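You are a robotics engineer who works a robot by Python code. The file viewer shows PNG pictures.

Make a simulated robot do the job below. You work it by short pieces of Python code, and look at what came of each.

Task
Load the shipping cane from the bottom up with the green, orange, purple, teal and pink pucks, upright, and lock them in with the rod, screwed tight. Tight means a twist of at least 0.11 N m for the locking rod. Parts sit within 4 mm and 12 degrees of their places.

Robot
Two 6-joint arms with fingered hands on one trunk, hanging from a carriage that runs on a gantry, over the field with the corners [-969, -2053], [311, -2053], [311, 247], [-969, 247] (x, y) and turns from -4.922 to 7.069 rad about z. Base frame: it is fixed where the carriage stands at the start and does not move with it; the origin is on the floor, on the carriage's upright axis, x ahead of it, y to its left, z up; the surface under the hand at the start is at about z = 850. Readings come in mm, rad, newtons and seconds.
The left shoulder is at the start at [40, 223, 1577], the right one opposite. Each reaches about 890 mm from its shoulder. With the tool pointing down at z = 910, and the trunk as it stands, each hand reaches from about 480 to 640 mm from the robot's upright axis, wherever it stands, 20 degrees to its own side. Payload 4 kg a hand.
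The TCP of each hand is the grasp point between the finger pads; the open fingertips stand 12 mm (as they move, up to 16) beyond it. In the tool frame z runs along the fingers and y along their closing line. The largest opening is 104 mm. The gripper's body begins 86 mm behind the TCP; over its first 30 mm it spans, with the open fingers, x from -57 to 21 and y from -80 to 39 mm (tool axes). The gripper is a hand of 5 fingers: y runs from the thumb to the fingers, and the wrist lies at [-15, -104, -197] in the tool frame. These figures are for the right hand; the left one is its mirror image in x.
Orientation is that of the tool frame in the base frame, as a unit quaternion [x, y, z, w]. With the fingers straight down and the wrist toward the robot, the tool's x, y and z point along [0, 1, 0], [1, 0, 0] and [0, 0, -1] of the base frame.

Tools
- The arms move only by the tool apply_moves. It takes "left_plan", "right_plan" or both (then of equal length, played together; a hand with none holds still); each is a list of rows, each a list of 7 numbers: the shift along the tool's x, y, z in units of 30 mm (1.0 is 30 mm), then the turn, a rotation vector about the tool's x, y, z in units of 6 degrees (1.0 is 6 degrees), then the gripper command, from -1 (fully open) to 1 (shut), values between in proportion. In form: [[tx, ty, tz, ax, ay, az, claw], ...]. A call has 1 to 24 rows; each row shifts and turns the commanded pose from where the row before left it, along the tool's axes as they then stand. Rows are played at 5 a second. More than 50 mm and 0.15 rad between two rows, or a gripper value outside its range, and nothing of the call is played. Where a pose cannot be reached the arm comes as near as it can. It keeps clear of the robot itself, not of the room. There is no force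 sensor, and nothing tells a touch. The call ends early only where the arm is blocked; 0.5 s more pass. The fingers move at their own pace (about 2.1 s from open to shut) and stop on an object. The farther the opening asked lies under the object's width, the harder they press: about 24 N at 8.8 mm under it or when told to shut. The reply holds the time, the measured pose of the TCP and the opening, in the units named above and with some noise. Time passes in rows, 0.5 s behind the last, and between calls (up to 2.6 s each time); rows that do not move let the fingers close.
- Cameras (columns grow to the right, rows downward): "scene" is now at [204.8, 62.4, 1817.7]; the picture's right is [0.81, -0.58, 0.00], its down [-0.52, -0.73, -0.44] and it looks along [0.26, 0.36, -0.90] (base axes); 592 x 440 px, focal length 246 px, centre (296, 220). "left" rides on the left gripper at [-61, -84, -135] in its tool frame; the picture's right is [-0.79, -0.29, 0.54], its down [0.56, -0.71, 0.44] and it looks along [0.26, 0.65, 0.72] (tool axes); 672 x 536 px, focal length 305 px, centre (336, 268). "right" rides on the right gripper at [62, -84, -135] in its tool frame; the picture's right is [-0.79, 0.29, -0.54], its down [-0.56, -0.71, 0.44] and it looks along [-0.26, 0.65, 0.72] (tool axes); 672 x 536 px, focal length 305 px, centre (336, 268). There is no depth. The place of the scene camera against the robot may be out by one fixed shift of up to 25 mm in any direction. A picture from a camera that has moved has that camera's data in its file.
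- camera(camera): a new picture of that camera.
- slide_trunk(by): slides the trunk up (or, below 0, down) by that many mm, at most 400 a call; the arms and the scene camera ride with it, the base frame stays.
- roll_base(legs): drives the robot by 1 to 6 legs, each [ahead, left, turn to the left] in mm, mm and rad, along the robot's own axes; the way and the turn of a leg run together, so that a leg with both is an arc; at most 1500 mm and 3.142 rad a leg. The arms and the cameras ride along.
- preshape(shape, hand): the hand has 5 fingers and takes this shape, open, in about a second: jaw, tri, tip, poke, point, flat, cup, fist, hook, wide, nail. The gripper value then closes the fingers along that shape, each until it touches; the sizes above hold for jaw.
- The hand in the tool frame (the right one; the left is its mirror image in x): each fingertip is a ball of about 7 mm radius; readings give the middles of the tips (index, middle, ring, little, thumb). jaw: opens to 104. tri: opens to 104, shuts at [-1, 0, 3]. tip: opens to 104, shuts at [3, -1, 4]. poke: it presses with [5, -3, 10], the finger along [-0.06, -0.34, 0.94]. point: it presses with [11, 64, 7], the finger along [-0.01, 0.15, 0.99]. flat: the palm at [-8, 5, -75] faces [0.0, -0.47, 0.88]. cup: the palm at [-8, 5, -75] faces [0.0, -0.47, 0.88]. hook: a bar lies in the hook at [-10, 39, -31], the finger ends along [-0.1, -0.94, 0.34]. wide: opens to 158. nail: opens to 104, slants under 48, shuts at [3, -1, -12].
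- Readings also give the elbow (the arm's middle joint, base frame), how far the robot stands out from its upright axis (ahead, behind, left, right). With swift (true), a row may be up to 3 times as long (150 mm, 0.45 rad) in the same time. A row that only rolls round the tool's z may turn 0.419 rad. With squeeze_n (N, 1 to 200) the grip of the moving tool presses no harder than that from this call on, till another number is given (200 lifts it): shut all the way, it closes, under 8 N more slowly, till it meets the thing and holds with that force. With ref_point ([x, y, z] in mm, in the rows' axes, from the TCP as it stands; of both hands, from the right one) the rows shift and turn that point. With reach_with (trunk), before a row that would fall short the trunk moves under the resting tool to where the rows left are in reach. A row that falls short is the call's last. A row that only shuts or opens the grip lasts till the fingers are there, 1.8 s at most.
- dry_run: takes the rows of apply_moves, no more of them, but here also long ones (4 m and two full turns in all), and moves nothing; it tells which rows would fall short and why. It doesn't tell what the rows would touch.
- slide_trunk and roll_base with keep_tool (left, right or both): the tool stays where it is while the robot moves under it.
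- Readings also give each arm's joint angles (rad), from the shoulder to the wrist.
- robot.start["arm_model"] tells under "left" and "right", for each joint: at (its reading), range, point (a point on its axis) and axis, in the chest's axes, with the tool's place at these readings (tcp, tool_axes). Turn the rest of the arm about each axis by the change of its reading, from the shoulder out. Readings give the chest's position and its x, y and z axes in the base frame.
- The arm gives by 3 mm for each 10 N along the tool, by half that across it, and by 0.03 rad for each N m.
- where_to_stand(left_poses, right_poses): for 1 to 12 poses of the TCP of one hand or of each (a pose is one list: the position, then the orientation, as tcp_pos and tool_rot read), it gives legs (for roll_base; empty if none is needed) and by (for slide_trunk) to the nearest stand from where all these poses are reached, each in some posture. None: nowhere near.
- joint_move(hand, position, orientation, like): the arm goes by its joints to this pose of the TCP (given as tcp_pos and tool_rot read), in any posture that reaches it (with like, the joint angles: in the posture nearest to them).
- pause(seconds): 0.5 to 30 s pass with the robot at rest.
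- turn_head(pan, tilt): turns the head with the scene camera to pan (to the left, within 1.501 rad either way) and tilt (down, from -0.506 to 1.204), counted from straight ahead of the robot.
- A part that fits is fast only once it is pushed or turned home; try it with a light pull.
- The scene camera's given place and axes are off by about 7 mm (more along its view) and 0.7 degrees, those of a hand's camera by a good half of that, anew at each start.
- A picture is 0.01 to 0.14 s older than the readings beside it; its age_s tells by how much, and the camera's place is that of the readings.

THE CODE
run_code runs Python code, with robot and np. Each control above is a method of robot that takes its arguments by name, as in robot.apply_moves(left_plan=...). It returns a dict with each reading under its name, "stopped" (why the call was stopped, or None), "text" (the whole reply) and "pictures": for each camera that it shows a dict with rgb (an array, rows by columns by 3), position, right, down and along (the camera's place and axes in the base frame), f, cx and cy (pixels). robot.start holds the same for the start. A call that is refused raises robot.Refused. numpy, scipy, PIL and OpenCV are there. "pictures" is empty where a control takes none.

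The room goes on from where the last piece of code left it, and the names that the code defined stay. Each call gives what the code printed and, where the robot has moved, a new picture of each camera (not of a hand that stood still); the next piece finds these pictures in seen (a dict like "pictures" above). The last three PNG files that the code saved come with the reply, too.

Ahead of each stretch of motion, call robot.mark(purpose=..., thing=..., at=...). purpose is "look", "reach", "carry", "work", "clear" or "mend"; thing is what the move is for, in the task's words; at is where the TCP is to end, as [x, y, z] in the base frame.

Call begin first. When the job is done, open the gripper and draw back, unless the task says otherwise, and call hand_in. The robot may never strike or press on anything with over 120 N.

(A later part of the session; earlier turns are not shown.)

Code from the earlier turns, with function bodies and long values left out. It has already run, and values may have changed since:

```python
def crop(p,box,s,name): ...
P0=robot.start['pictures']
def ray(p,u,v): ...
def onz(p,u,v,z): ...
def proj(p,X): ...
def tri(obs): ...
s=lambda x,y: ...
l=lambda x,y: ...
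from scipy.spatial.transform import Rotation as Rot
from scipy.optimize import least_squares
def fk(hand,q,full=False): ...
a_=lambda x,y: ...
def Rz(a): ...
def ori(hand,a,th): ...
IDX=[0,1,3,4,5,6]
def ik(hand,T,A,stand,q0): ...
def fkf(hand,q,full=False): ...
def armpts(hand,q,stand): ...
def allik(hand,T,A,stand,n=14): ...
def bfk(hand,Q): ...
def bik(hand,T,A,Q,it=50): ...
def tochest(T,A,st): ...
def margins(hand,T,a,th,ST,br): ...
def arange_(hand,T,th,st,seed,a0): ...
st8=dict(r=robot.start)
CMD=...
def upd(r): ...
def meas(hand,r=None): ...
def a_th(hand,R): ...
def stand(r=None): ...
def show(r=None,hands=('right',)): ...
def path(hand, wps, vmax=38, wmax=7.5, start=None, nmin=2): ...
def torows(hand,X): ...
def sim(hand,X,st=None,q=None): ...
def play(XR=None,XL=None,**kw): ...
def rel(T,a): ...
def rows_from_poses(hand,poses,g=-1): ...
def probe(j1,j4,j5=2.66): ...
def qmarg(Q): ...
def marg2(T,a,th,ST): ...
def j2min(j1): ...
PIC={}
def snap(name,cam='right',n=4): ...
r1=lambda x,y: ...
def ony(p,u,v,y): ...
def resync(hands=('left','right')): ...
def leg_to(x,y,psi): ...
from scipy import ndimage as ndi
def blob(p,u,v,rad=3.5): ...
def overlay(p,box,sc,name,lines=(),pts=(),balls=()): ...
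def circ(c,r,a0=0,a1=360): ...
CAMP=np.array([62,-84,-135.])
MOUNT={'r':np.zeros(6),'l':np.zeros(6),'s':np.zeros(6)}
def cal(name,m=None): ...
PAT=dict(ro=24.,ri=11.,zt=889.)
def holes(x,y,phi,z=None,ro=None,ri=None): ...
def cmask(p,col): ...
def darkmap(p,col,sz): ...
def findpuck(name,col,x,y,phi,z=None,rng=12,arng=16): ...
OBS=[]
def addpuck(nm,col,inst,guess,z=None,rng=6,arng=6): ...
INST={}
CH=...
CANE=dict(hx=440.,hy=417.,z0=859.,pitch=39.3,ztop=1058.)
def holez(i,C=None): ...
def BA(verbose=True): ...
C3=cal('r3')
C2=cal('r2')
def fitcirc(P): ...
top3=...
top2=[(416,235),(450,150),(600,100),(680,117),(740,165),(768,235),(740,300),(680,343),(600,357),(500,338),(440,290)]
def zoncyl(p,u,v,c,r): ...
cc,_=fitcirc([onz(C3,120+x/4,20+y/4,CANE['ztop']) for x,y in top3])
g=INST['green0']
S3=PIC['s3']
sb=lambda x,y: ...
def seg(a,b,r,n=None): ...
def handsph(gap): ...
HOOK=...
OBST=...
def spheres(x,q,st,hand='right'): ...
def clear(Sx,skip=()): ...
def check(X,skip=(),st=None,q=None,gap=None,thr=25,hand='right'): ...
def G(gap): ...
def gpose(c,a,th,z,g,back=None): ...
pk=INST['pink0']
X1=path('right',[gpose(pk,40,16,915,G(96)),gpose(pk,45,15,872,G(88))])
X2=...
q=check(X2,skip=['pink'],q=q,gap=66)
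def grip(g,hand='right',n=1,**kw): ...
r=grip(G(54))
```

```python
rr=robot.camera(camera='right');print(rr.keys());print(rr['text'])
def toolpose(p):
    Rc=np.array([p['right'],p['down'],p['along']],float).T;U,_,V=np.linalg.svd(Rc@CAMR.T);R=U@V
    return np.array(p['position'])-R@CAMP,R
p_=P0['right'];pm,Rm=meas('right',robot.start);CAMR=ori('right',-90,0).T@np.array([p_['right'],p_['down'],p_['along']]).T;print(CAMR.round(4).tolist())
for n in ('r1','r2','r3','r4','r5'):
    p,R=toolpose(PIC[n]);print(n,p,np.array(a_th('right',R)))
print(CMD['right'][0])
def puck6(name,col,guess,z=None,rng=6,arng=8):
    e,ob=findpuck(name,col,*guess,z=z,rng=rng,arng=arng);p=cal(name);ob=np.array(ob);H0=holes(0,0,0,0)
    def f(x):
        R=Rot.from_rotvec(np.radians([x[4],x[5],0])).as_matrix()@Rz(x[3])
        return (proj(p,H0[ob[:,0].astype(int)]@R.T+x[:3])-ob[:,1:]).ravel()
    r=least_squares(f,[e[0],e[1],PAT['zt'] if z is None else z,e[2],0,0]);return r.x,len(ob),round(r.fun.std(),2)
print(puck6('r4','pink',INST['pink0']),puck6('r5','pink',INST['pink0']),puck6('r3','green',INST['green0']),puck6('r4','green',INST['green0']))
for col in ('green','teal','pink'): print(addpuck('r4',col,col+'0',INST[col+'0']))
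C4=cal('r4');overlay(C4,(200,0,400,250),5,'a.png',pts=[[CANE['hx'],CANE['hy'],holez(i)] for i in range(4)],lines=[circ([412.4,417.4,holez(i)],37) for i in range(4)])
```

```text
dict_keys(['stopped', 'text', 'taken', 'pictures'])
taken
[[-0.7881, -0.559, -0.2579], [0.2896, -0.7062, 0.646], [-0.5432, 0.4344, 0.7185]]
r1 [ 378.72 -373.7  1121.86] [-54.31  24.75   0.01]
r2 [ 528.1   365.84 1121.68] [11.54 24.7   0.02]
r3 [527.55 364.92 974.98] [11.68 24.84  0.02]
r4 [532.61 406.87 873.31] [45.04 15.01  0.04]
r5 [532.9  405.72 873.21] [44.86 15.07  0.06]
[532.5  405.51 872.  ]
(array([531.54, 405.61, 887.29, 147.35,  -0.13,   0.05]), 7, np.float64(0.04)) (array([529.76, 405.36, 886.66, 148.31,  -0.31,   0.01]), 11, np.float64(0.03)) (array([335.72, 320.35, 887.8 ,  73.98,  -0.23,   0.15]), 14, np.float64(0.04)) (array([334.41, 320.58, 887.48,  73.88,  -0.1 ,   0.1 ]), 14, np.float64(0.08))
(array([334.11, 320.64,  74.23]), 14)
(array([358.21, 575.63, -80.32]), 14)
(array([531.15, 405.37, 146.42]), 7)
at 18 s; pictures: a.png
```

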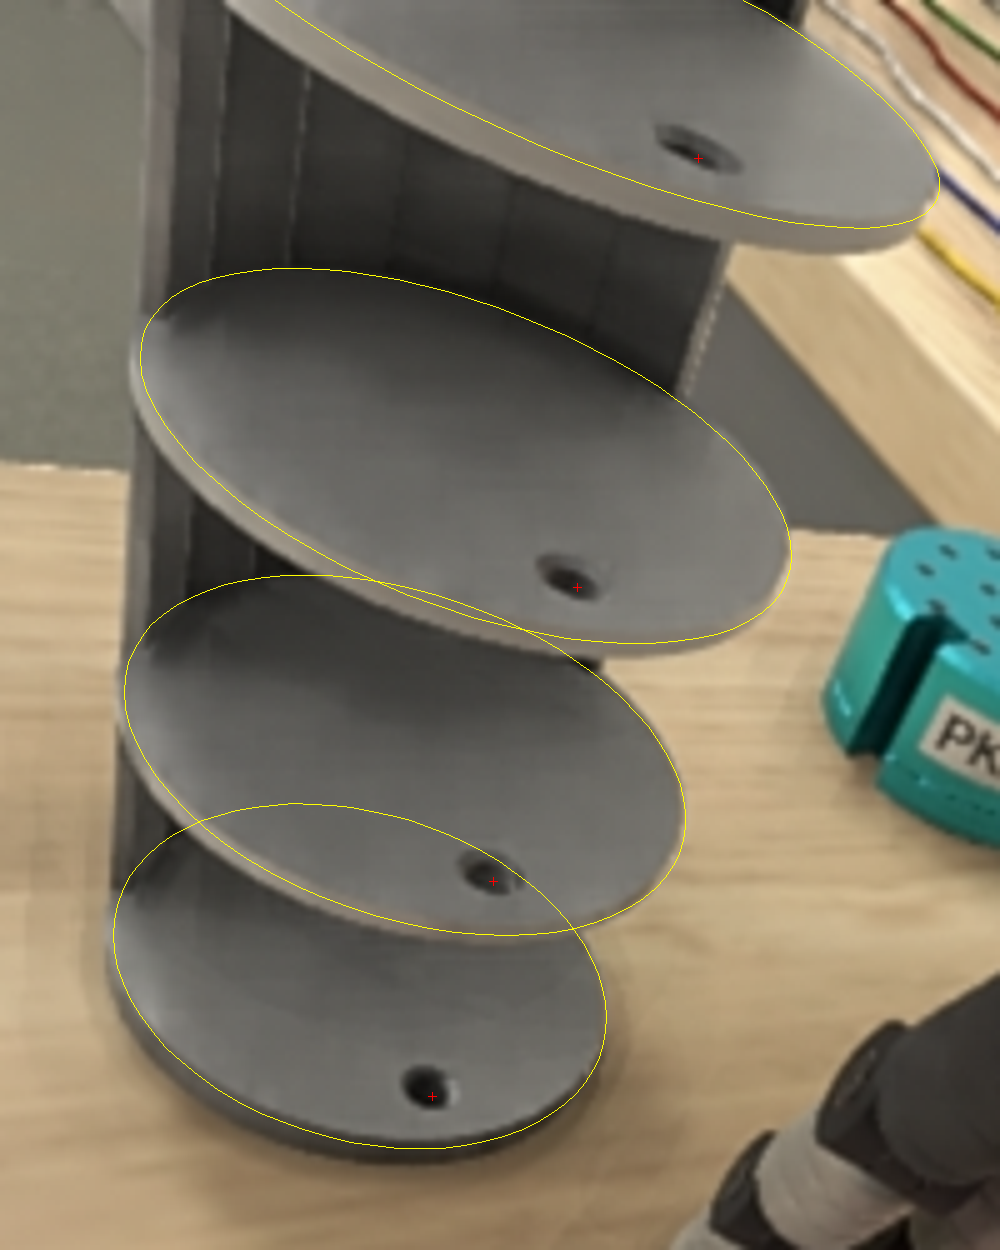

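```python
g=CMD['right'][2]
X2=path('right',[[529,400,882,40,15,g],[505,330,888,-30,15,g],[481,291,880,-90,15,g],[480,290,872,-95,15,g]],wmax=7.8);q=check(X2,skip=['pink'],gap=66)
robot.mark(purpose='carry',thing='pink puck',at=[480,290,872])
r=play(X2);show(r);snap('r6')
print(puck6('r6','pink',[480,293,8]))
```

```text
20 rows ikerr 0.0 margin 0.15 at 19 dq 0.2 {'h:purple': (20, 19), 'h:table': (8, 19), 'h:tray': (19, 19)} qend [-0.54  0.04  1.88 -0.62 -0.99  1.6 ]
right [480.6 291.4 873.7] a,th,roll [-94.66  15.13   0.03] gap 57.6 err [0.6 1.4 1.7] q [-0.53  0.03  1.89 -0.61 -0.99  1.59]
stopped None t 22.2 stand [  33.    172.3    65.82 1430.5 ]
(array([480.93, 293.82, 886.45,   8.3 ,   0.26,   0.21]), 11, np.float64(0.03))
at 22 s; pictures: scene, right
```

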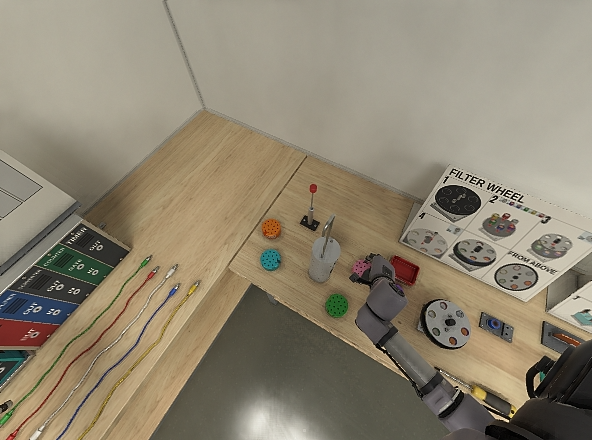

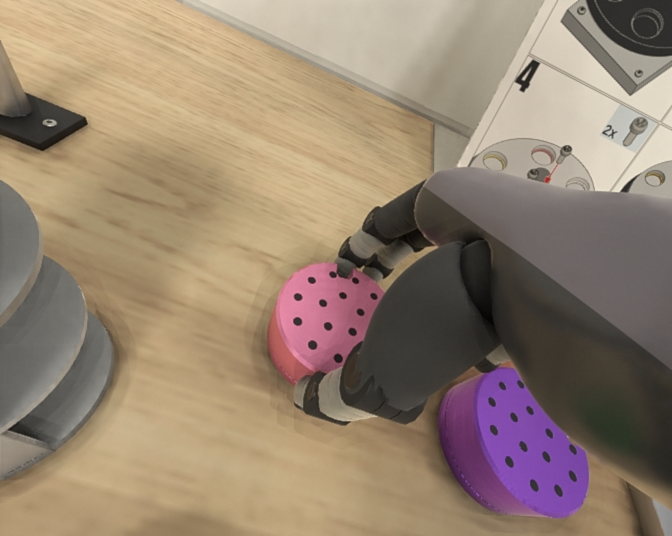

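```python
VN={}
def cal(name,m=None,vn=None):
    p=PIC[name];m=MOUNT[name[0]] if m is None else m;vn=VN.get(name,np.zeros(6)) if vn is None else vn;m=m+vn
    Rc=np.array([p['right'],p['down'],p['along']],float).T
    R2_=Rc@Rot.from_rotvec(np.radians(m[3:])).as_matrix();q=dict(p)
    q.update(position=np.array(p['position'])+Rc@m[:3],right=R2_[:,0],down=R2_[:,1],along=R2_[:,2]);return q
CH+=[('r4',i,200+x/5,y/5) for i,(x,y) in enumerate([(429,1087),(489,873),(569,577),(697,149)])]
print(addpuck('r6','purple','purple0',INST['purple0']),addpuck('r6','pink','pink1',[481,294,8]),addpuck('r5','green','green0',INST['green0']),addpuck('r5','teal','teal0',INST['teal0']))
TIPOBS=[((11.6,57.8,2.8),(346.6,244.4)),((-10.8,58.7,4.3),(370.4,261.8))]
def BA(verbose=True,ztp=None):
    names=list(INST);ck=list(CANE);views=sorted(set([o[0] for o in OBS]+[c[0] for c in CH]));nI=20+3*len(names)
    x0=np.r_[MOUNT['r'],MOUNT['l'],PAT['ro'],PAT['ri'],PAT['zt'],[CANE[k] for k in ck],np.concatenate([INST[n] for n in names]),np.concatenate([VN.get(v,np.zeros(6)) for v in views])]
    grp={}
    for o in OBS: grp.setdefault(o[:2],[]).append(o[2:])
    grp={k:np.array(v) for k,v in grp.items()}
    def f(x,rep=False):
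        M={'r':x[:6],'l':x[6:12]};C=dict(zip(ck,x[15:20]));I={n:x[20+3*i:23+3*i] for i,n in enumerate(names)};V=x[nI:].reshape(-1,6)
        cams={n:cal(n,M[n[0]],V[i]) for i,n in enumerate(views)}
        res=[x[:3]/[3,3,4],x[3:6]/.3,x[6:9]/[3,3,4],x[9:12]/.3,(V/[.5,.5,.5,.1,.1,.1]).ravel()]
        for (nm,inst),o in grp.items():
            e=(proj(cams[nm],holes(*I[inst],x[14],x[12],x[13])[o[:,0].astype(int)])-o[:,1:]).ravel();res.append(e/(.25 if nm=='r1' else .12))
            if rep: print(nm,inst,len(o),e.reshape(-1,2).mean(0),round(e.std(),2))
        for nm,i,u,v in CH:
            e=proj(cams[nm],[C['hx'],C['hy'],holez(i,C)])-[u,v];res.append(e/.3)
            if rep and np.abs(e).max()>.6: print(nm,'hole',i,e)
        if ztp: res.append([(x[14]-ztp[0])/ztp[1]])
        return np.concatenate(res)
    r=least_squares(f,x0,loss='soft_l1',f_scale=2);x=r.x;sd=np.sqrt(np.diag(np.linalg.inv(r.jac.T@r.jac)))
    MOUNT['r'],MOUNT['l']=x[:6],x[6:12];PAT.update(ro=x[12],ri=x[13],zt=x[14]);CANE.update(dict(zip(ck,x[15:20])))
    for i,n in enumerate(names): INST[n]=x[20+3*i:23+3*i]
    for i,v in enumerate(views): VN[v]=x[nI+6*i:nI+6*i+6]
    if verbose: f(x,True)
    print('mount r',x[:6],'+-',sd[:6]);print('mount l',x[6:12]);print('pat',x[12:15],sd[12:15],'cane',x[15:20],sd[15:20]);print(INST)
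BA();print(VN)
def inhand(name,X):
    c=cal(name);Rc=np.array([c['right'],c['down'],c['along']]).T;Xc=Rc.T@(np.array(X)-c['position'])
    m=MOUNT['r'];return CAMP+CAMR@(m[:3]+Rot.from_rotvec(np.radians(m[3:])).as_matrix()@Xc)
e=puck6('r6','pink',INST['pink1'])[0];print(e)
ft=np.array(st8['r']['right_fingertips']);up=ori('right',-95,15).T@[0,0,1];c=inhand('r6',e[:3]);print(c,ft)
for t in ft[[0,1,4]]:
    d=t-c;h=d@up;print(h,np.linalg.norm(d-h*up))
```

```text
(array([454.59, 185.34, -76.53]), 12) (array([480.4, 294.2,   8. ]), 11) (array([335.31, 319.44,  73.43]), 14) (array([359.81, 572.83, -80.32]), 14)
r3 green0 14 [-0.  0.] 0.05
r3 teal0 11 [ 0. -0.] 0.09
r3 orange0 14 [0. 0.] 0.08
r3 pink0 6 [ 0.01 -0.01] 0.03
r1 green0 14 [-0.03 -0.03] 0.17
r1 pink0 11 [0.05 0.01] 0.23
r1 purple0 11 [-0.    0.02] 0.25
r1 teal0 8 [-0.06  0.06] 0.18
r2 green0 14 [0. 0.] 0.06
r2 teal0 10 [-0.02 -0.  ] 0.14
r2 orange0 6 [-0.02 -0.  ] 0.11
l0 green0 5 [ 0.01 -0.01] 0.11
l0 teal0 14 [-0.   -0.01] 0.05
l0 pink0 6 [-0.02  0.01] 0.09
r4 green0 14 [0.01 0.  ] 0.1
r4 teal0 14 [-0.   -0.01] 0.05
r4 pink0 7 [-0.01 -0.  ] 0.04
r6 purple0 12 [ 0. -0.] 0.03
r6 pink1 11 [-0.  0.] 0.03
r5 green0 14 [ 0.01 -0.  ] 0.11
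r5 teal0 14 [0. 0.] 0.09
r1 hole 5 [0.84 0.24]
r4 hole 2 [0.94 0.08]
mount r [-1.71  3.76  1.79  0.05  0.13  0.08] +- [0.73 1.24 1.63 0.05 0.06 0.07]
mount l [-0.21 -3.14  0.96  0.14 -0.09 -0.07]
pat [ 24.02  11.01 883.76] [0.03 0.02 2.06] cane [ 440.33  415.69  856.5    39.08 1054.88] [0.42 0.41 2.09 0.08 2.08]
{'green0': array([336.04, 320.02,  73.81]), 'teal0': array([359.42, 576.33, -79.89]), 'orange0': array([459.56, 637.05, 170.5 ]), 'pink0': array([533.43, 404.98, 147.28]), 'purple0': array([453.4 , 182.34, -76.82]), 'pink1': array([479.39, 292.55,   8.2 ])}
{'l0': array([-0.01, -0.08,  0.01,  0.02, -0.01, -0.01]), 'r1': array([-0.  , -0.29, -0.11, -0.03, -0.05,  0.01]), 'r2': array([-0.07,  0.08, -0.09,  0.09, -0.09, -0.01]), 'r3': array([-0.12, -0.28, -0.19, -0.  ,  0.1 , -0.  ]), 'r4': array([-0.41,  0.33,  0.32, -0.08, -0.03,  0.  ]), 'r5': array([0.37, 0.25, 0.33, 0.04, 0.03, 0.02]), 'r6': array([ 0.18,  0.01, -0.21, -0.01,  0.05, -0.02])}
[479.34 292.56 883.83   8.21   0.05   0.06]
[ 4.45  0.27 -9.45] [[  9.1  34.9   4.5]
 [-10.5  38.    3.4]
 [-26.6  -4.  -66.2]
 [-43.   -7.1 -71.2]
 [ -0.9 -36.4   2.2]]
-12.26829110321398 35.56187329554761
-16.27862597830541 39.3309933809628
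-12.634852153774329 36.73608989149619
at 22 s; pictures: none, as the robot has not moved
```

```python
def edgefit(name,c,r,z,angs,mode='z',rng=3,sign=0):
    p=cal(name);g=ndi.gaussian_filter(p['rgb'].astype(float),(.5,.5,0));out=[]
    ds=np.arange(-rng,rng+.01,.05)
    for a in angs:
        prof=0
        for da in (-3,-1.5,0,1.5,3):
            u=np.array([np.cos(np.radians(a+da)),np.sin(np.radians(a+da)),0]);X=np.array([*c[:2],z])+r*u+ds[:,None]*(np.array([0,0,1]) if mode=='z' else u)
            uv=proj(p,X);prof=prof+np.stack([ndi.map_coordinates(g[...,k],[uv[:,1]-.5,uv[:,0]-.5],order=3,prefilter=True) for k in range(3)],1)
        gr=np.linalg.norm(np.gradient(ndi.gaussian_filter1d(prof,3,axis=0),axis=0),axis=1);out.append(ds[gr.argmax()]+(z if mode=='z' else r))
    return np.array(out)
cc=np.array([412.9,416.7])
pts=[]
for nm,z,angs in [('r2',CANE['ztop'],[60,90,120,150,210,240]),('r3',CANE['ztop'],[60,80,100,120,150,200]),('r4',holez(2),[50,65,80]),('r4',holez(1),[45,60,75])]:
    rr_=edgefit(nm,cc,37,z,angs,'r');print(nm,rr_);pts+=[cc+r_*np.array([np.cos(np.radians(a)),np.sin(np.radians(a))]) for r_,a in zip(rr_,angs)]
C3=cal('r3');C2=cal('r2');C4=cal('r4')
pts+=[onz(C3,120+x/4,20+y/4,CANE['ztop'])[:2] for x,y in [(640,285),(560,312),(450,320),(300,302),(180,262)]]
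print(fitcirc(pts));cc,RC=fitcirc(pts)[0][:2],fitcirc(pts)[0][2]
hk=onz(C2,90+507/4,200+164/4,CANE['ztop']);print('facing',np.degrees(np.arctan2(CANE['hy']-cc[1],CANE['hx']-cc[0])),np.hypot(CANE['hy']-cc[1],CANE['hx']-cc[0]),np.degrees(np.arctan2(CANE['hy']-hk[1],CANE['hx']-hk[0])))
print('base low',edgefit('r4',cc,RC,850.5,[-70,-50,-30,-10,10]),'base up',edgefit('r4',cc,RC,856.5,[-70,-50,-30,-10,10],rng=2))
print('green low',edgefit('r4',INST['green0'],32.5,851,[-20,0,20,40]),'rad',edgefit('r3',INST['green0'],32.5,882.5,[130,150,170,190,210],'r'))
print('purple',edgefit('r6',INST['purple0'],32.5,851,[60,80,100,120,140]))
overlay(C4,(200,100,350,250),7,'a.png',pts=[[CANE['hx'],CANE['hy'],holez(i)] for i in range(2)],lines=[circ([*cc,z],RC,-110,50) for z in (851,holez(0),holez(1),holez(1)-2)])
gq=INST['green0'];overlay(C4,(10,40,180,180),7,'b.png',lines=[circ([*gq[:2],z],32.5) for z in (851,PAT['zt'])])
```

```text
r2 [37.6  37.2  37.65 37.6  37.6  37.6 ]
r3 [37.25 37.3  37.4  37.65 37.6  37.75]
r4 [37.05 37.5  37.6 ]
r4 [37.15 37.35 37.45]
(array([412.63, 416.92,  37.28]), np.float64(0.3545771534370875))
facing -2.547447050257733 27.72685298060202 -1.6099016825838988
base low [850.35 850.2  850.65 851.   850.85] base up [856.25 856.4  856.5  856.4  856.5 ]
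green low [851.4  851.65 849.95 849.75] rad [32.75 32.9  32.65 32.9  32.95]
purple [849.6  850.8  850.85 851.   850.7 ]
at 22 s; pictures: a.png, b.png
```

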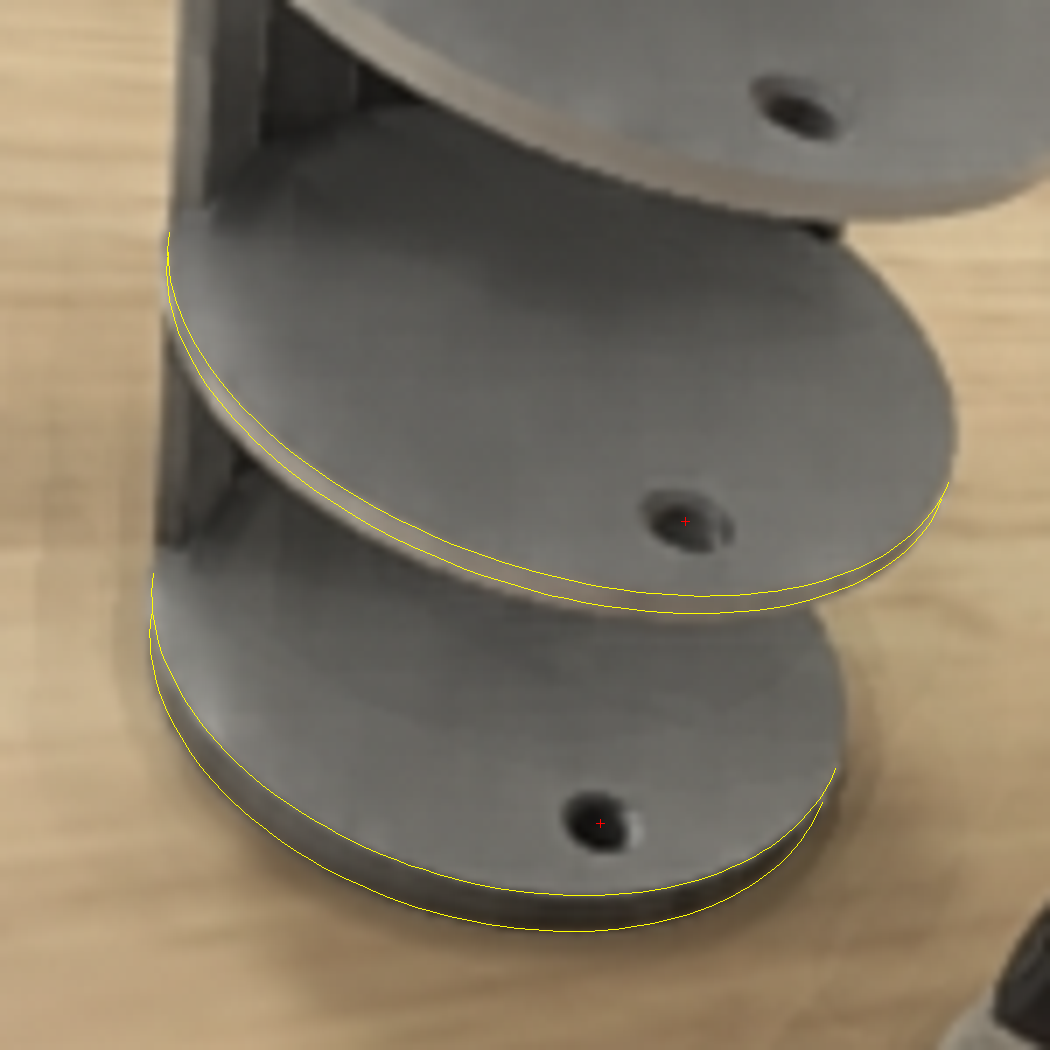

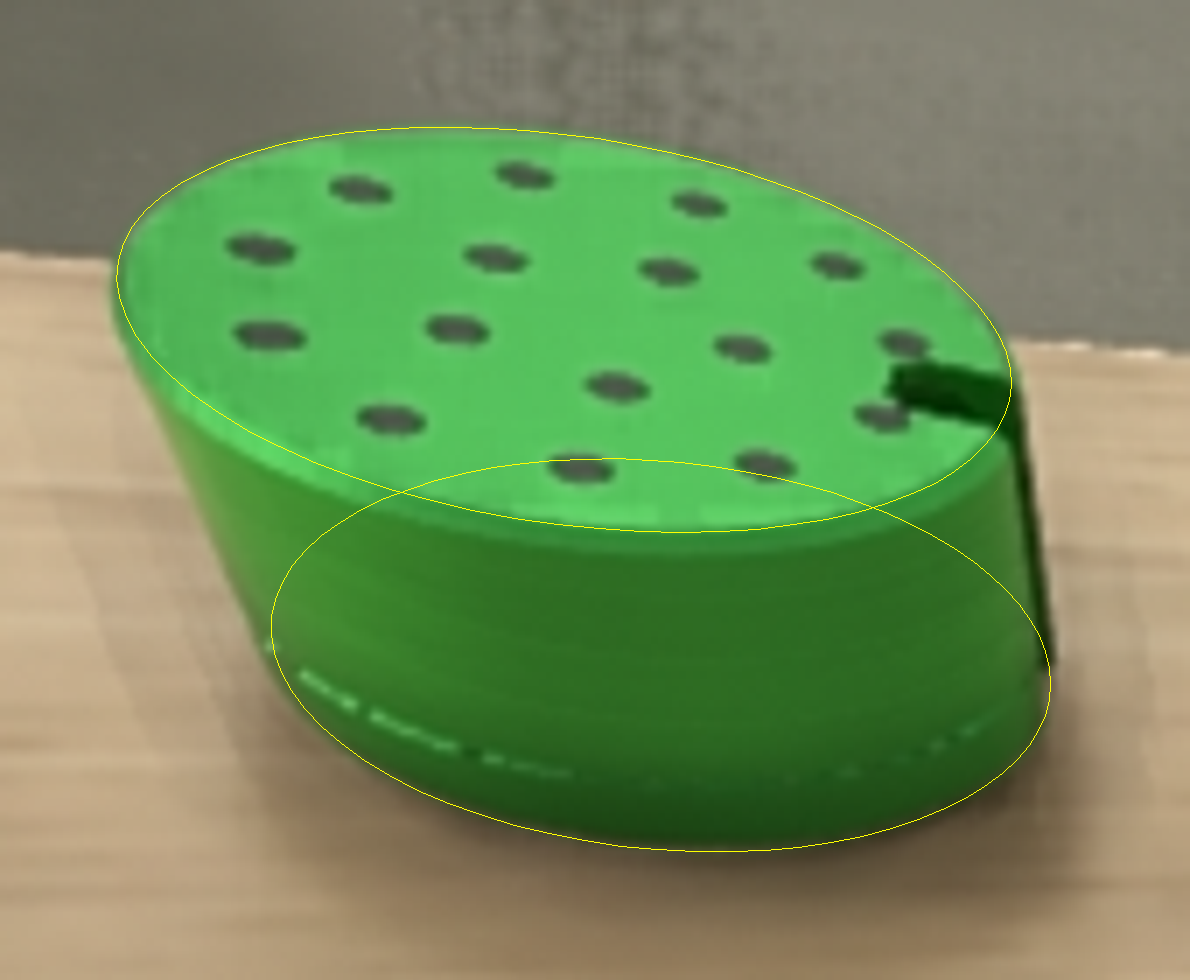

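```python
CC=np.array([412.7,416.9]);FACE=-2.2
def truepose(name):
    c=cal(name,np.zeros(6));return toolpose(c)
for n in ('r4','r5','r6'):
    p,R=truepose(n);print(n,p,np.array(a_th('right',R)))
print(X1[-1],CMD['right'][0])
OBST['pink']=(479.4,292.5,33,850,884)
gq=INST['green0']
st0=[*CMD['right'][0],-95,15,G(86)]
X1=path('right',[[480,286,900,-92,17,G(88)],[425,270,925,-60,30,G(92)],[350,305,915,-24,41,G(92)],gpose(gq,-16,42,873,G(86))],start=st0);q=check(X1)
X2=path('right',[[338,316,890,-17,42,0],[390,295,925,-30,42,0],[490,335,925,-60,42,0],[532,385,900,-84,42,0],[540,398,873,-90,42,0]],start=[*X1[-1][:5],0]);q=check(X2,skip=['green'],q=q,gap=66)
print(X2)
```

```text
r4 [532.73 406.47 872.63] [45.02 15.01 -0.04]
r5 [533.07 406.25 873.  ] [44.84 15.07  0.11]
r6 [478.91 290.76 873.53] [-94.73  15.19  -0.03]
[532.5  405.51 872.    45.    15.    -0.69] [480. 290. 872.]
14 rows ikerr 0.0 margin 0.16 at 0 dq 0.27 {'h:cane': (5, 13), 'h:green': (1, 13), 'h:pink': (9, 0), 'h:table': (5, 13)} qend [-0.6   0.45  1.96  1.25 -0.74 -0.21]
13 rows ikerr 0.0 margin 0.31 at 12 dq 0.25 {'h:cane': (16, 0), 'h:pink': (22, 9), 'h:table': (5, 12)} qend [-0.37  0.19  1.57 -0.66 -0.46  2.04]
[[337.91 316.91 886.75 -16.7   42.     0.  ]
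 [353.27 305.71 910.25 -21.4   42.     0.  ]
 [382.46 295.82 923.99 -28.09  42.     0.  ]
 [408.59 296.82 925.   -34.99  42.     0.  ]
 [434.2  304.23 925.   -41.9   42.     0.  ]
 [458.27 315.24 925.   -48.8   42.     0.  ]
 [479.23 327.61 925.   -55.71  42.     0.  ]
 [495.72 339.51 924.66 -62.61  42.     0.  ]
 [509.08 353.18 920.72 -69.52  42.     0.  ]
 [520.57 368.31 912.77 -76.42  42.     0.  ]
 [531.01 383.56 901.29 -83.33  42.     0.  ]
 [537.74 394.1  882.65 -88.21  42.     0.  ]
 [540.   398.   873.   -90.    42.     0.  ]]
at 22 s; pictures: none, as the robot has not moved
```

```python
CMD['right'][0]=CMD['right'][0]+[0,.8,1.05]
st0=[*CMD['right'][0],-95,15,G(82)]
X1=path('right',[[480,287,901,-92,17,G(84)],[425,270,925,-62,30,G(84)],[346,308,915,-30,41,G(84)],gpose(gq,-26,42,873,G(82),2.5)],start=st0);q=check(X1)
robot.mark(purpose='clear',thing='pink puck',at=[480,287,901])
r=grip(G(82));show(r)
robot.mark(purpose='reach',thing='green puck',at=[float(v) for v in X1[-1][:3]])
r=play(X1);show(r);snap('r7')
print(truepose('r7')[0],puck6('r7','green',gq))
```

```text
13 rows ikerr 0.0 margin 0.16 at 0 dq 0.27 {'h:cane': (12, 12), 'h:green': (2, 12), 'h:pink': (7, 0), 'h:table': (5, 12)} qend [-0.67  0.38  2.    1.11 -0.6  -0.06]
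right [478.2 292.1 871.9] a,th,roll [-94.63  15.04  -0.2 ] gap 83.8 err [-1.8   1.3  -1.15] q [-0.53  0.03  1.89 -0.61 -0.99  1.59]
stopped None t 23.8 stand [  33.    172.3    65.82 1430.5 ]
right [338.9 319.3 872.7] a,th,roll [-25.98  42.03   0.3 ] gap 83.5 err [ 0.62  0.37 -0.3 ] q [-0.67  0.38  2.    1.12 -0.6  -0.07]
stopped None t 26.9 stand [  33.    172.3    65.82 1430.5 ]
[337.37 318.57 873.84] (array([336.11, 319.56, 884.53,  73.84,  -0.05,   0.15]), 11, np.float64(0.03))
at 27 s; pictures: scene, right
```

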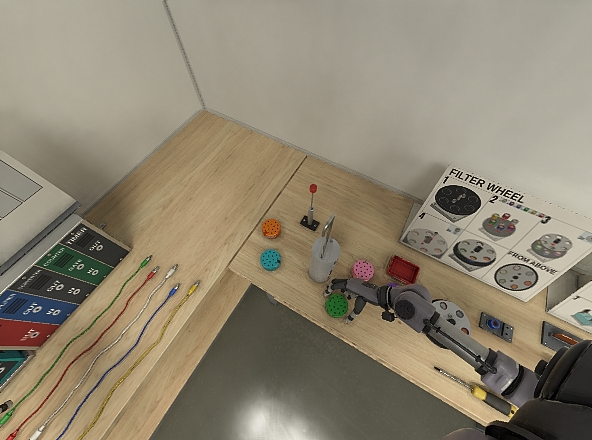

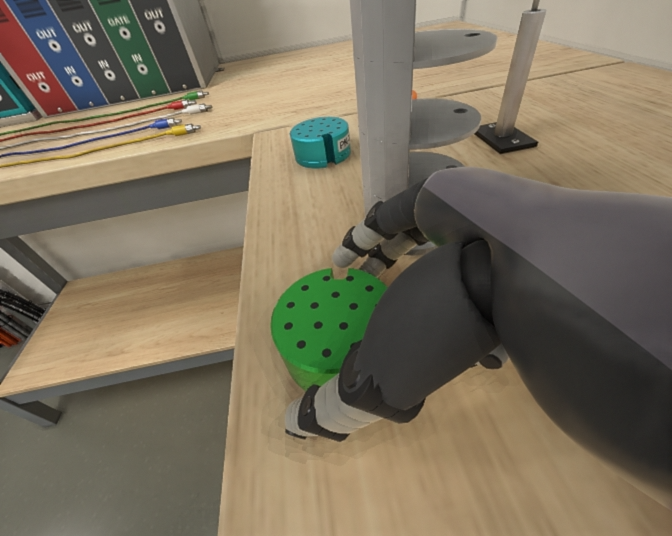

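```python
r=grip(G(54));show(r);print(r['right_fingertips']);snap('r8')
print(truepose('r8')[0],puck6('r8','green',gq))
g=CMD['right'][2]
X2=path('right',[[339,315,893,-27,42,g],[385,297,925,-36,42,g],[490,335,925,-66,42,g],[535,385,900,-90,42,g],[543,398,873,-96,42,g]]);q=check(X2,skip=['green'],gap=66)
```

```text
right [338.8 319.4 872.7] a,th,roll [-26.05  42.     0.15] gap 56.9 err [ 0.52  0.47 -0.3 ] q [-0.67  0.38  2.    1.11 -0.6  -0.07]
stopped None t 28.4 stand [  33.    172.4    65.82 1430.5 ]
[[9.0, 34.0, 4.1], [-10.1, 35.3, 3.7], [-25.6, -7.4, -60.5], [-41.9, -9.8, -65.8], [-0.8, -38.9, 3.1]]
[337.38 318.7  873.86] (array([335.22, 318.05, 884.58,  74.58,  -0.08,   0.2 ]), 11, np.float64(0.03))
12 rows ikerr 0.0 margin 0.28 at 11 dq 0.28 {'h:cane': (9, 11), 'h:pink': (21, 9), 'h:table': (5, 11)} qend [-0.35  0.15  1.56 -0.77 -0.53  2.16]
at 28 s; pictures: scene, right
```

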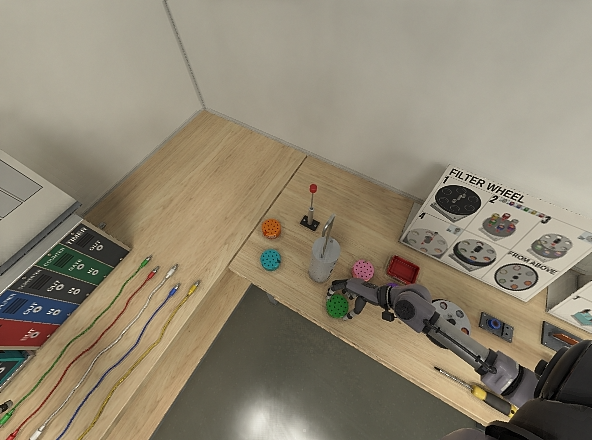

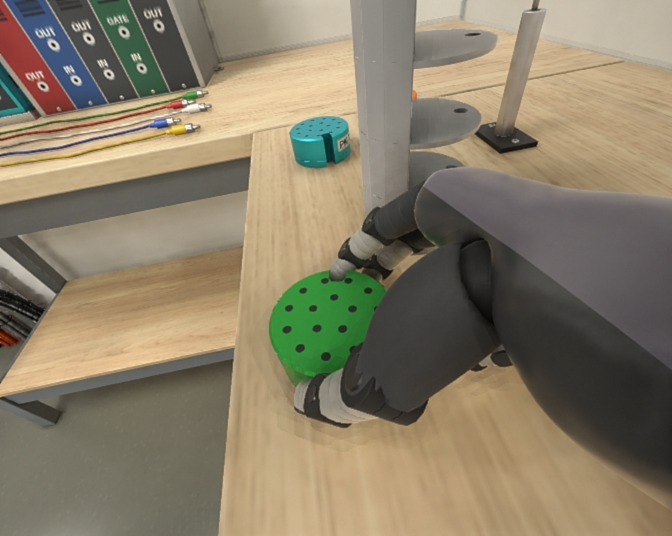

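```python
X2=path('right',[[339,315,893,-27,42,g],[385,297,925,-36,42,g],[490,332,925,-64,42,g],[538,380,900,-87,42,g],[546,391,873,-93,42,g]]);q=check(X2,skip=['green'],gap=66)
robot.mark(purpose='carry',thing='green puck',at=[546,391,873])
r=play(X2);show(r);snap('r9')
e=puck6('r9','green',[545,393,7.5]);print(truepose('r9')[0],e)
```

```text
12 rows ikerr 0.0 margin 0.31 at 2 dq 0.28 {'h:cane': (20, 0), 'h:pink': (23, 9), 'h:table': (5, 11)} qend [-0.38  0.19  1.57 -0.71 -0.49  2.12]
right [545.3 392.2 873.6] a,th,roll [-92.98  42.46   0.06] gap 58.2 err [-0.7  1.2  0.6] q [-0.38  0.19  1.57 -0.73 -0.48  2.14]
stopped None t 31.2 stand [  33.    172.3    65.82 1430.6 ]
[545.15 391.5  872.66] (array([542.99, 393.18, 883.18,   7.87,   0.  ,   0.17]), 11, np.float64(0.03))
at 31 s; pictures: scene, right
```

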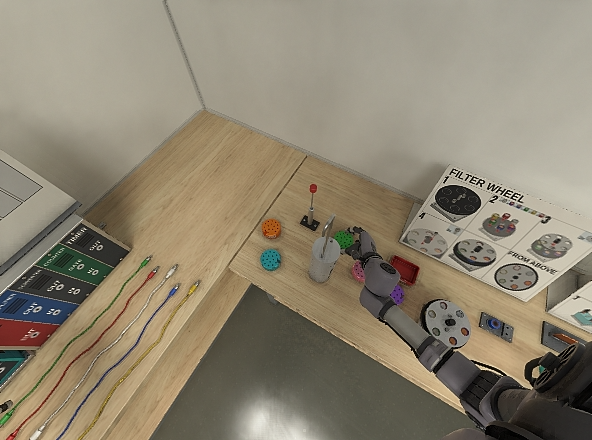

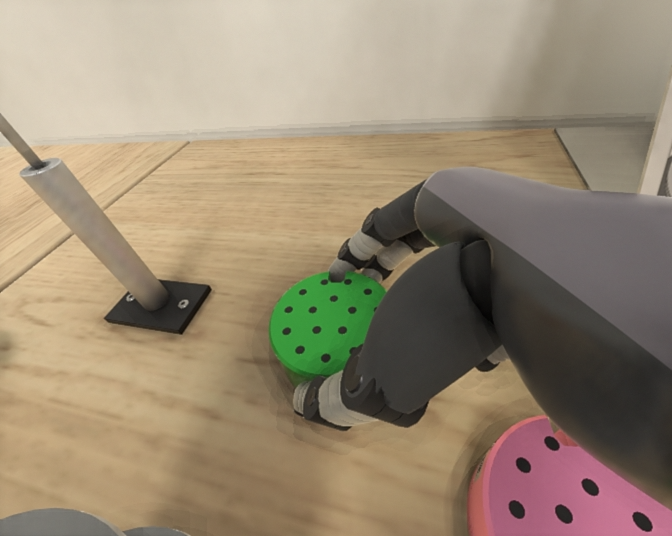

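```python
def swing(c,a0,a1,th0,th1,z=873,gap=82):
    W=[gpose(c,a0+(a1-a0)*k,th0+(th1-th0)*k,z+dz,G(gap),b) for k,dz,b in ((.2,3,5),(.8,3,5),(1,0,2.5))]
    p,R,_=CMD['right'];return path('right',W,start=[*p,a0,th0,G(gap)],wmax=8)
c=[543.4,392.9];OBST['green']=(*c,33,850,884)
X=swing(c,-93,3,42,42);check(X)
robot.mark(purpose='reach',thing='green puck',at=[float(v) for v in X[-1][:3]])
r=grip(G(82));r=play(X);show(r);snap('r10');print(truepose('r10')[0],puck6('r10','green',[*c,8]))
r=grip(G(54));show(r);print(r['right_fingertips']);snap('r11');print(truepose('r11')[0],puck6('r11','green',[*c,8]))
```

```text
14 rows ikerr 0.0 margin 0.34 at 0 dq 0.37 {'h:green': (1, 0), 'h:pink': (17, 5), 'h:table': (5, 13), 'a:poster': (23, 11)} qend [ 0.23  0.59  1.    1.55 -1.38 -0.76]
right [544.7 392.8 872.2] a,th,roll [ 3.15 42.2   0.11] gap 83.3 err [-1.2  -0.23 -0.8 ] q [ 0.23  0.59  1.    1.56 -1.38 -0.76]
stopped None t 36.0 stand [  33.    172.3    65.82 1430.5 ]
[545.27 392.01 871.55] (array([544.04, 392.12, 882.75,   7.79,  -0.17,  -0.05]), 13, np.float64(0.04))
right [544.6 393.  871.9] a,th,roll [ 3.08 42.2  -0.04] gap 57.4 err [-1.3  -0.03 -1.1 ] q [ 0.23  0.59  1.    1.55 -1.38 -0.76]
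stopped None t 37.5 stand [  33.    172.3    65.82 1430.5 ]
[[8.7, 37.0, 4.3], [-9.9, 38.8, 4.8], [-26.6, -7.6, -61.4], [-41.7, -9.7, -65.3], [0.2, -37.7, 2.7]]
[543.27 393.62 872.41] (array([542.34, 393.47, 883.94,   7.46,  -0.04,   0.  ]), 12, np.float64(0.04))
at 37 s; pictures: scene, right
```

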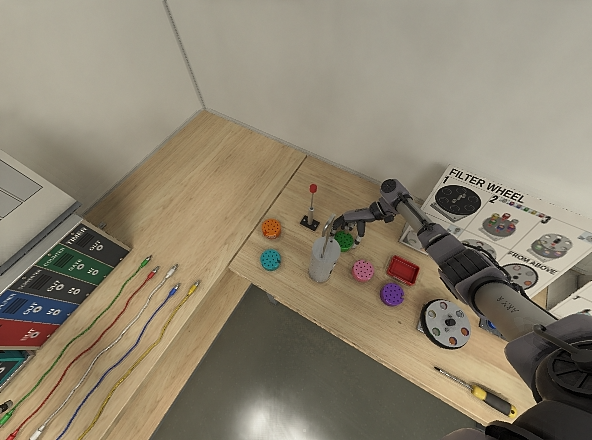

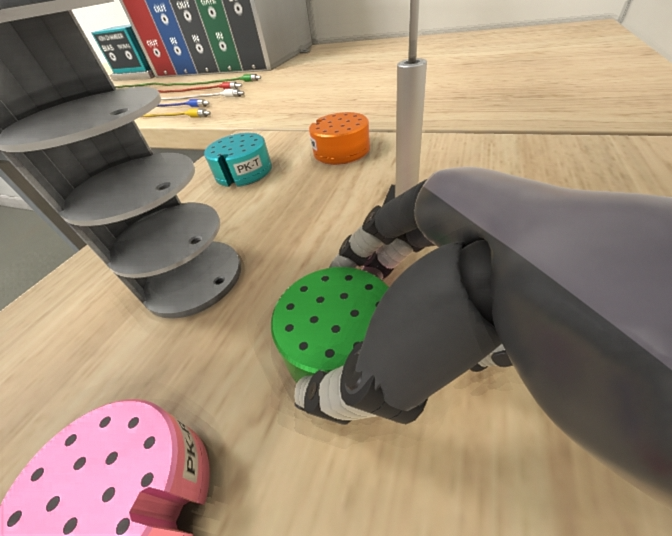

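```python
def locate(name,refs,verbose=True):
    O=[]
    for col,inst in refs:
        try:
            e,ob=findpuck(name,col,*INST[inst],rng=4,arng=4)
            if len(ob)>=4: ob=np.array(ob);O.append((holes(*INST[inst])[ob[:,0].astype(int)],ob[:,1:]))
        except Exception as ex: print(inst,'not seen')
    def f(v):
        c=cal(name,None,v);return np.concatenate([v/[.6,.6,.6,.1,.1,.1]]+[((proj(c,X)-uv)/.12).ravel() for X,uv in O])
    r=least_squares(f,np.zeros(6),loss='soft_l1',f_scale=2);VN[name]=r.x
    if verbose: print(name,'vn',r.x,'n',[len(o[0]) for o in O],'rms px',round(r.fun[6:].std()*.12,2) if O else None)
def tcp_of(name):
    c=cal(name);Rc=np.array([c['right'],c['down'],c['along']]).T;m=MOUNT['r'];Rn=Rc@Rot.from_rotvec(np.radians(m[3:])).as_matrix().T
    U,_,V=np.linalg.svd(Rn@CAMR.T);R=U@V;return c['position']-Rn@m[:3]-R@CAMP,R
refs=[('teal','teal0'),('orange','orange0'),('pink','pink1')]
for n in ('r10','r11'):
    locate(n,refs);print(tcp_of(n)[0],np.array(a_th('right',tcp_of(n)[1])),puck6(n,'green',[*c,8]))
def caneview(name,i,fn,sc=6,pad=70):
    p=cal(name);u,v=proj(p,[*(CC+[15,0]),holez(i)+20]);box=(int(max(0,u-pad*1.3)),int(max(0,v-pad)),int(min(672,u+pad*1.3)),int(min(536,v+pad)))
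    overlay(p,box,sc,fn,lines=[circ([*CC,z],37.4,-110,50) for z in (holez(i),holez(i)-(3 if i else 6),holez(i)+36,holez(i)+39 if i<4 else holez(5))]+[circ([CANE['hx'],CANE['hy'],holez(k)],3) for k in range(6) if abs(k-i-.5)<2])
e=puck6('r11','green',[*c,8])[0]
def target(e,pos,ztop,phi):
    # commanded pose that takes the held puck (now at e) to pos, ztop, phi
    p,R,g=CMD['right'];a,th,_=a_th('right',R);d=phi-e[3];return [*(np.array([*pos[:2],ztop])+Rz(d)@(p-e[:3])),a+d,th,g]
def front(d,lat=0): return CC+(Rz(FACE)@[d,lat,0])[:2]
w=target(e,front(76),holez(0)+33.2+1.5,FACE);print(w)
p0=CMD['right'][0];X=path('right',[[p0[0]-8,p0[1]+4,w[2],2,42,w[5]],w]);check(X,skip=['green'],gap=66)
robot.mark(purpose='carry',thing='green puck',at=[float(v) for v in target(e,front(0),holez(0)+33.2,FACE)[:3]])
r=play(X);show(r);snap('r12');locate('r12',refs);e=puck6('r12','green',[*front(76),FACE],z=891)[0];print(e,front(76),holez(0)+33.2+1.5)
caneview('r12',0,'a.png')
```

```text
r10 vn [-0.91 -1.32  0.47  0.13 -0.04  0.  ] n [14, 14, 11] rms px 0.09
[543.88 393.2  872.49] [ 3.   42.28  0.18] (array([542.66, 393.28, 883.69,   7.79,  -0.05,   0.02]), 13, np.float64(0.04))
r11 vn [ 0.31  0.18 -0.53 -0.07  0.12  0.01] n [14, 14, 11] rms px 0.11
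[544.12 393.22 872.47] [ 2.94 42.23 -0.01] (array([543.17, 393.08, 883.99,   7.38,  -0.09,  -0.1 ]), 12, np.float64(0.04))
[np.float64(491.32654221089365), np.float64(413.4806322927588), np.float64(880.2119125929399), np.float64(-6.57850769169932), np.float64(42.00000000000001), -0.03846153846153855]
4 rows ikerr 0.0 margin 0.66 at 0 dq 0.15 {'h:table': (12, 0)} qend [-0.02  0.57  1.41  1.51 -1.12 -0.45]
right [489.4 412.7 879.3] a,th,roll [-6.53 41.77  0.08] gap 58.6 err [-1.93 -0.78 -0.91] q [-0.02  0.56  1.41  1.51 -1.11 -0.45]
stopped None t 38.9 stand [  33.    172.4    65.82 1430.5 ]
pink1 not seen
r12 vn [-0.59  0.03 -0.36  0.03  0.04  0.06] n [14, 14] rms px 0.09
[488.72 412.89 891.39  -1.73   0.28   1.1 ] [488.64 413.98] 891.2045935355043
at 39 s; pictures: scene, right, a.png
```

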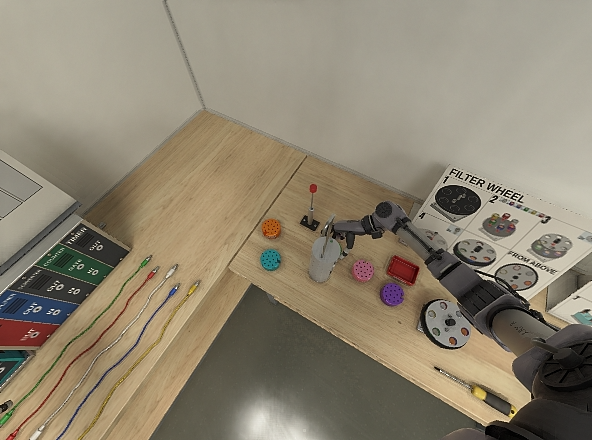

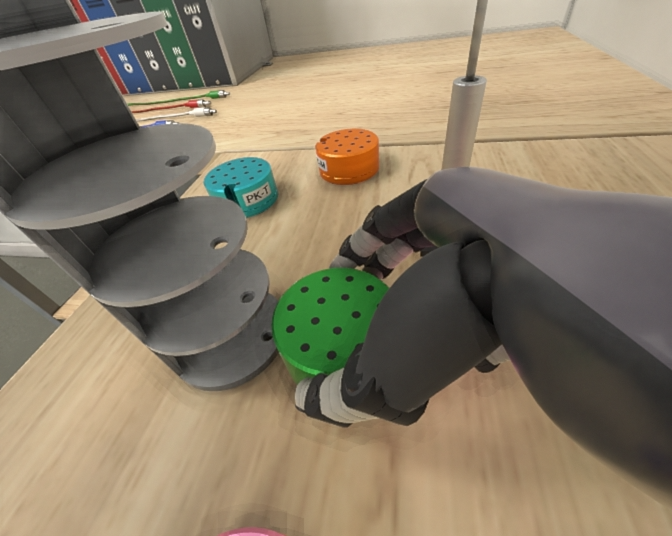

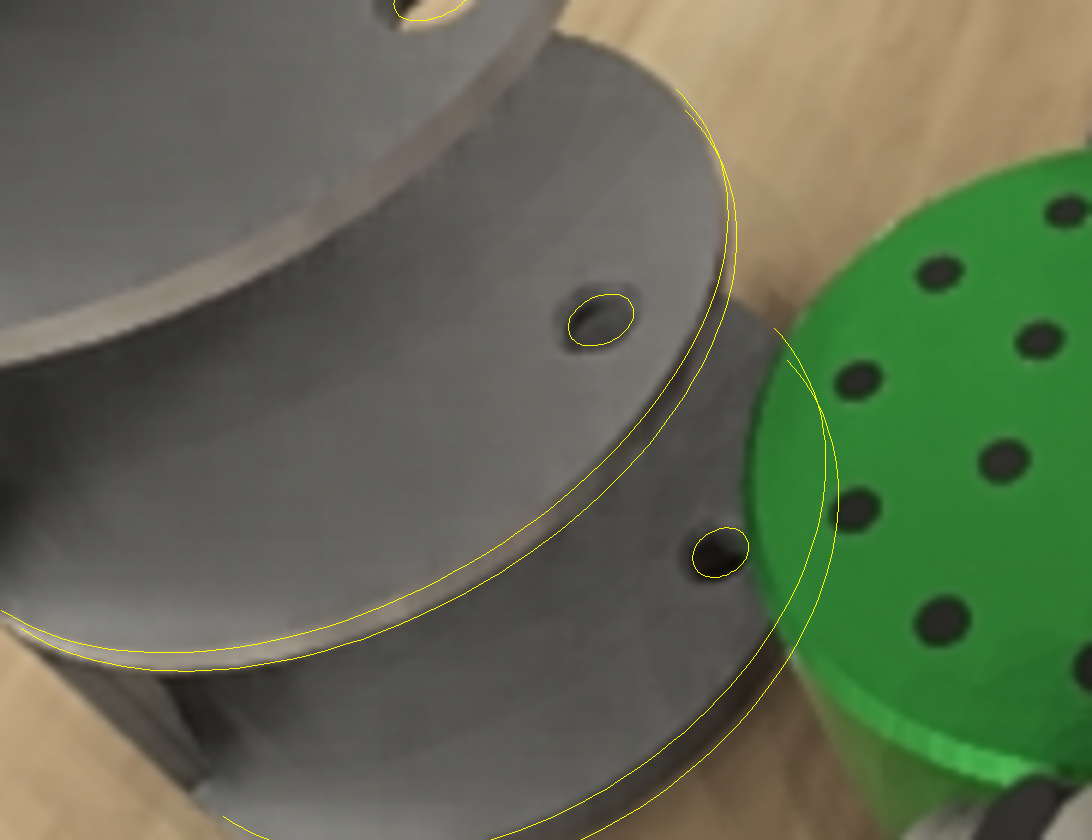

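```python
def holefit(name,i,r=3.5,ctr=None):
    # match the rim of a shelf hole: radial colour step, all round
    p=cal(name);g=p['rgb'].astype(float).mean(2);t=np.radians(np.arange(0,360,10));u=np.c_[np.cos(t),np.sin(t),0*t];best=(-1,)
    c0=ctr if ctr is not None else [CANE['hx'],CANE['hy']]
    co=ndi.spline_filter(g)
    for rr_ in ([r] if np.isscalar(r) else r):
      for dx in np.arange(-2,2.01,.1):
        for dy in np.arange(-2,2.01,.1):
            c_=np.array([c0[0]+dx,c0[1]+dy,holez(i)]);a=proj(p,c_+u*(rr_+.35));b=proj(p,c_+u*(rr_-.35))
            d=ndi.map_coordinates(co,[a[:,1]-.5,a[:,0]-.5],prefilter=False)-ndi.map_coordinates(co,[b[:,1]-.5,b[:,0]-.5],prefilter=False)
            s_=np.sqrt(np.abs(d)).sum()
            if s_>best[0]: best=(s_,c_,rr_)
    return best
for nm,ii in (('r12',(0,1,2,3)),('r11',(0,1,2,3)),('r4',(0,1,2,3)),('r3',(3,4,5))):
    for i in ii:
        b=holefit(nm,i,[3,3.25,3.5]);print(nm,i,b[1],b[2])
print(tcp_of('r12')[0],a_th('right',tcp_of('r12')[1]),st8['r']['right_fingertips'])
print('under',edgefit('r12',CC,37.4,holez(1)-3,[-70,-60,-50,-40,-30],rng=1.5),edgefit('r12',CC,37.4,holez(2)-3,[-70,-60,-50,-40,-30],rng=1.5),edgefit('r12',CC,37.4,holez(2),[-70,-60,-50,-40,-30],rng=1.5),edgefit('r12',CC,37.4,holez(0),[-70,-60,-50,-40],rng=1.5))
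```

```text
r12 0 [440.13 415.19 856.5 ] 3
r12 1 [440.43 414.99 895.59] 3.25
r12 2 [440.83 414.89 934.67] 3
r12 3 [440.83 414.89 973.75] 3
r11 0 [441.03 415.39 856.5 ] 3
r11 1 [441.13 415.39 895.59] 3
r11 2 [441.53 415.59 934.67] 3
r11 3 [440.03 416.69 973.75] 3.5
r4 0 [440.33 415.29 856.5 ] 3.5
r4 1 [441.33 414.89 895.59] 3
r4 2 [441.53 414.99 934.67] 3
r4 3 [440.93 416.39 973.75] 3.5
r3 3 [441.03 414.79 973.75] 3.25
r3 4 [ 441.23  414.19 1012.83] 3
r3 5 [ 441.63  414.09 1054.88] 3
[488.95 413.59 879.94] (np.float64(-6.710384890323121), np.float64(41.84777239272652), np.float64(0.04312010720135349)) [[8.7, 37.0, 4.3], [-9.9, 38.8, 4.8], [-27.4, -5.7, -66.2], [-43.2, -6.8, -71.0], [-0.7, -38.4, 3.1]]
under [892.89 893.04 893.14 893.29 893.44] [931.92 932.02 932.07 932.22 932.32] [935.07 935.22 935.22 935.32 935.37] [856.9  857.   857.15 857.2 ]
at 39 s; pictures: none, as the robot has not moved
```

```python
FACE=-2.6;CC=np.array([412.7,416.7])
def caneclear(x,gap=66):
    R=ori('right',x[3],x[4]);H=handsph(gap);P=H[:,:3]@R.T+x[:3];r=H[:,3];rad=np.hypot(*(P[:,:2]-CC).T);D=np.full(len(P),999.)
    for i in range(6):
        z1=holez(i);z0=z1-(6 if i in (0,5) else 3);D=np.minimum(D,np.hypot(np.maximum(rad-37.4,0),np.maximum(np.maximum(P[:,2]-z1,z0-P[:,2]),0)))
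    for a in np.r_[np.arange(114,247,4)]+FACE:
        q=CC+36*np.array([np.cos(np.radians(a)),np.sin(np.radians(a))]);D=np.minimum(D,np.hypot(np.hypot(*(P[:,:2]-q).T),np.maximum(P[:,2]-1055,0))-1.5)
    k=np.argsort(D-r)[:4];return [(round(float(D[i]-r[i]),1),H[i].round().tolist()) for i in k]
def target(e,pos,ztop,phi,level=False):
    p,R,g=CMD['right'];a,th,_=a_th('right',R);d=phi-e[3]
    pitch=(Rz(-a)@[e[4],e[5],0])[1] if level else 0
    R2=ori('right',a+d,th-pitch);return [*(np.array([*pos[:2],ztop])+R2@R.T@(p-e[:3])),a+d,th-pitch,g]
for d in (8,4,0):
    w=target(e,front(d),891.5,FACE,True);print(d,np.array(w),caneclear(np.array(w)),caneclear(np.array(w),78))
```

```text
8 [423.52 416.86 880.37  -7.45  40.88  -0.04] [(1.5, [10.0, 43.0, -2.0, 8.0]), (1.6, [0.0, -44.0, -10.0, 8.0]), (2.1, [9.0, 40.0, 3.0, 8.0]), (2.5, [0.0, -42.0, -4.0, 8.0])] [(5.6, [10.0, 46.0, 3.0, 8.0]), (6.3, [0.0, -48.0, -4.0, 8.0]), (6.8, [0.0, -50.0, -10.0, 8.0]), (6.8, [10.0, 49.0, -2.0, 8.0])]
4 [419.53 417.04 880.37  -7.45  40.88  -0.04] [(0.7, [0.0, -44.0, -10.0, 8.0]), (1.0, [10.0, 43.0, -2.0, 8.0]), (1.9, [9.0, 40.0, 3.0, 8.0]), (2.2, [0.0, -42.0, -4.0, 8.0])] [(3.9, [-27.0, -5.0, -30.0, 8.0]), (4.4, [-28.0, 2.0, -28.0, 8.0]), (5.3, [10.0, 46.0, 3.0, 8.0]), (5.7, [-28.0, 8.0, -27.0, 8.0])]
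0 [415.53 417.22 880.37  -7.45  40.88  -0.04] [(0.2, [0.0, -44.0, -10.0, 8.0]), (0.8, [10.0, 43.0, -2.0, 8.0]), (1.1, [-27.0, -5.0, -30.0, 8.0]), (1.6, [0.0, -46.0, -16.0, 8.0])] [(1.1, [-27.0, -5.0, -30.0, 8.0]), (1.9, [-28.0, 2.0, -28.0, 8.0]), (3.4, [-28.0, 8.0, -27.0, 8.0]), (4.5, [13.0, 35.0, -66.0, 10.0])]
at 39 s; pictures: none, as the robot has not moved
```

```python
w0=target(e,front(72),891.5,FACE,True);w=target(e,front(7),891.5,FACE,True)
X=np.array([np.array(w0)+(np.array(w)-w0)*k for k in (0,.15,.38,.62,.83,.95,1)])
r=play(X);show(r);snap('r13');locate('r13',refs)
print(tcp_of('r13')[0],np.array(a_th('right',tcp_of('r13')[1])))
caneview('r13',0,'a.png')
```

```text
right [421.7 417.7 880.1] a,th,roll [-7.55 40.7   0.26] gap 58.6 err [-0.82  0.8  -0.27] q [-0.16  0.46  1.65  1.32 -1.04 -0.3 ]
stopped None t 40.8 stand [  33.    172.4    65.82 1430.5 ]
pink1 not seen
r13 vn [-0.27 -0.17 -0.15  0.08 -0.03 -0.02] n [9] rms px 0.07
[421.58 417.2  879.28] [-7.54 40.82  0.22]
at 41 s; pictures: scene, right, a.png
```

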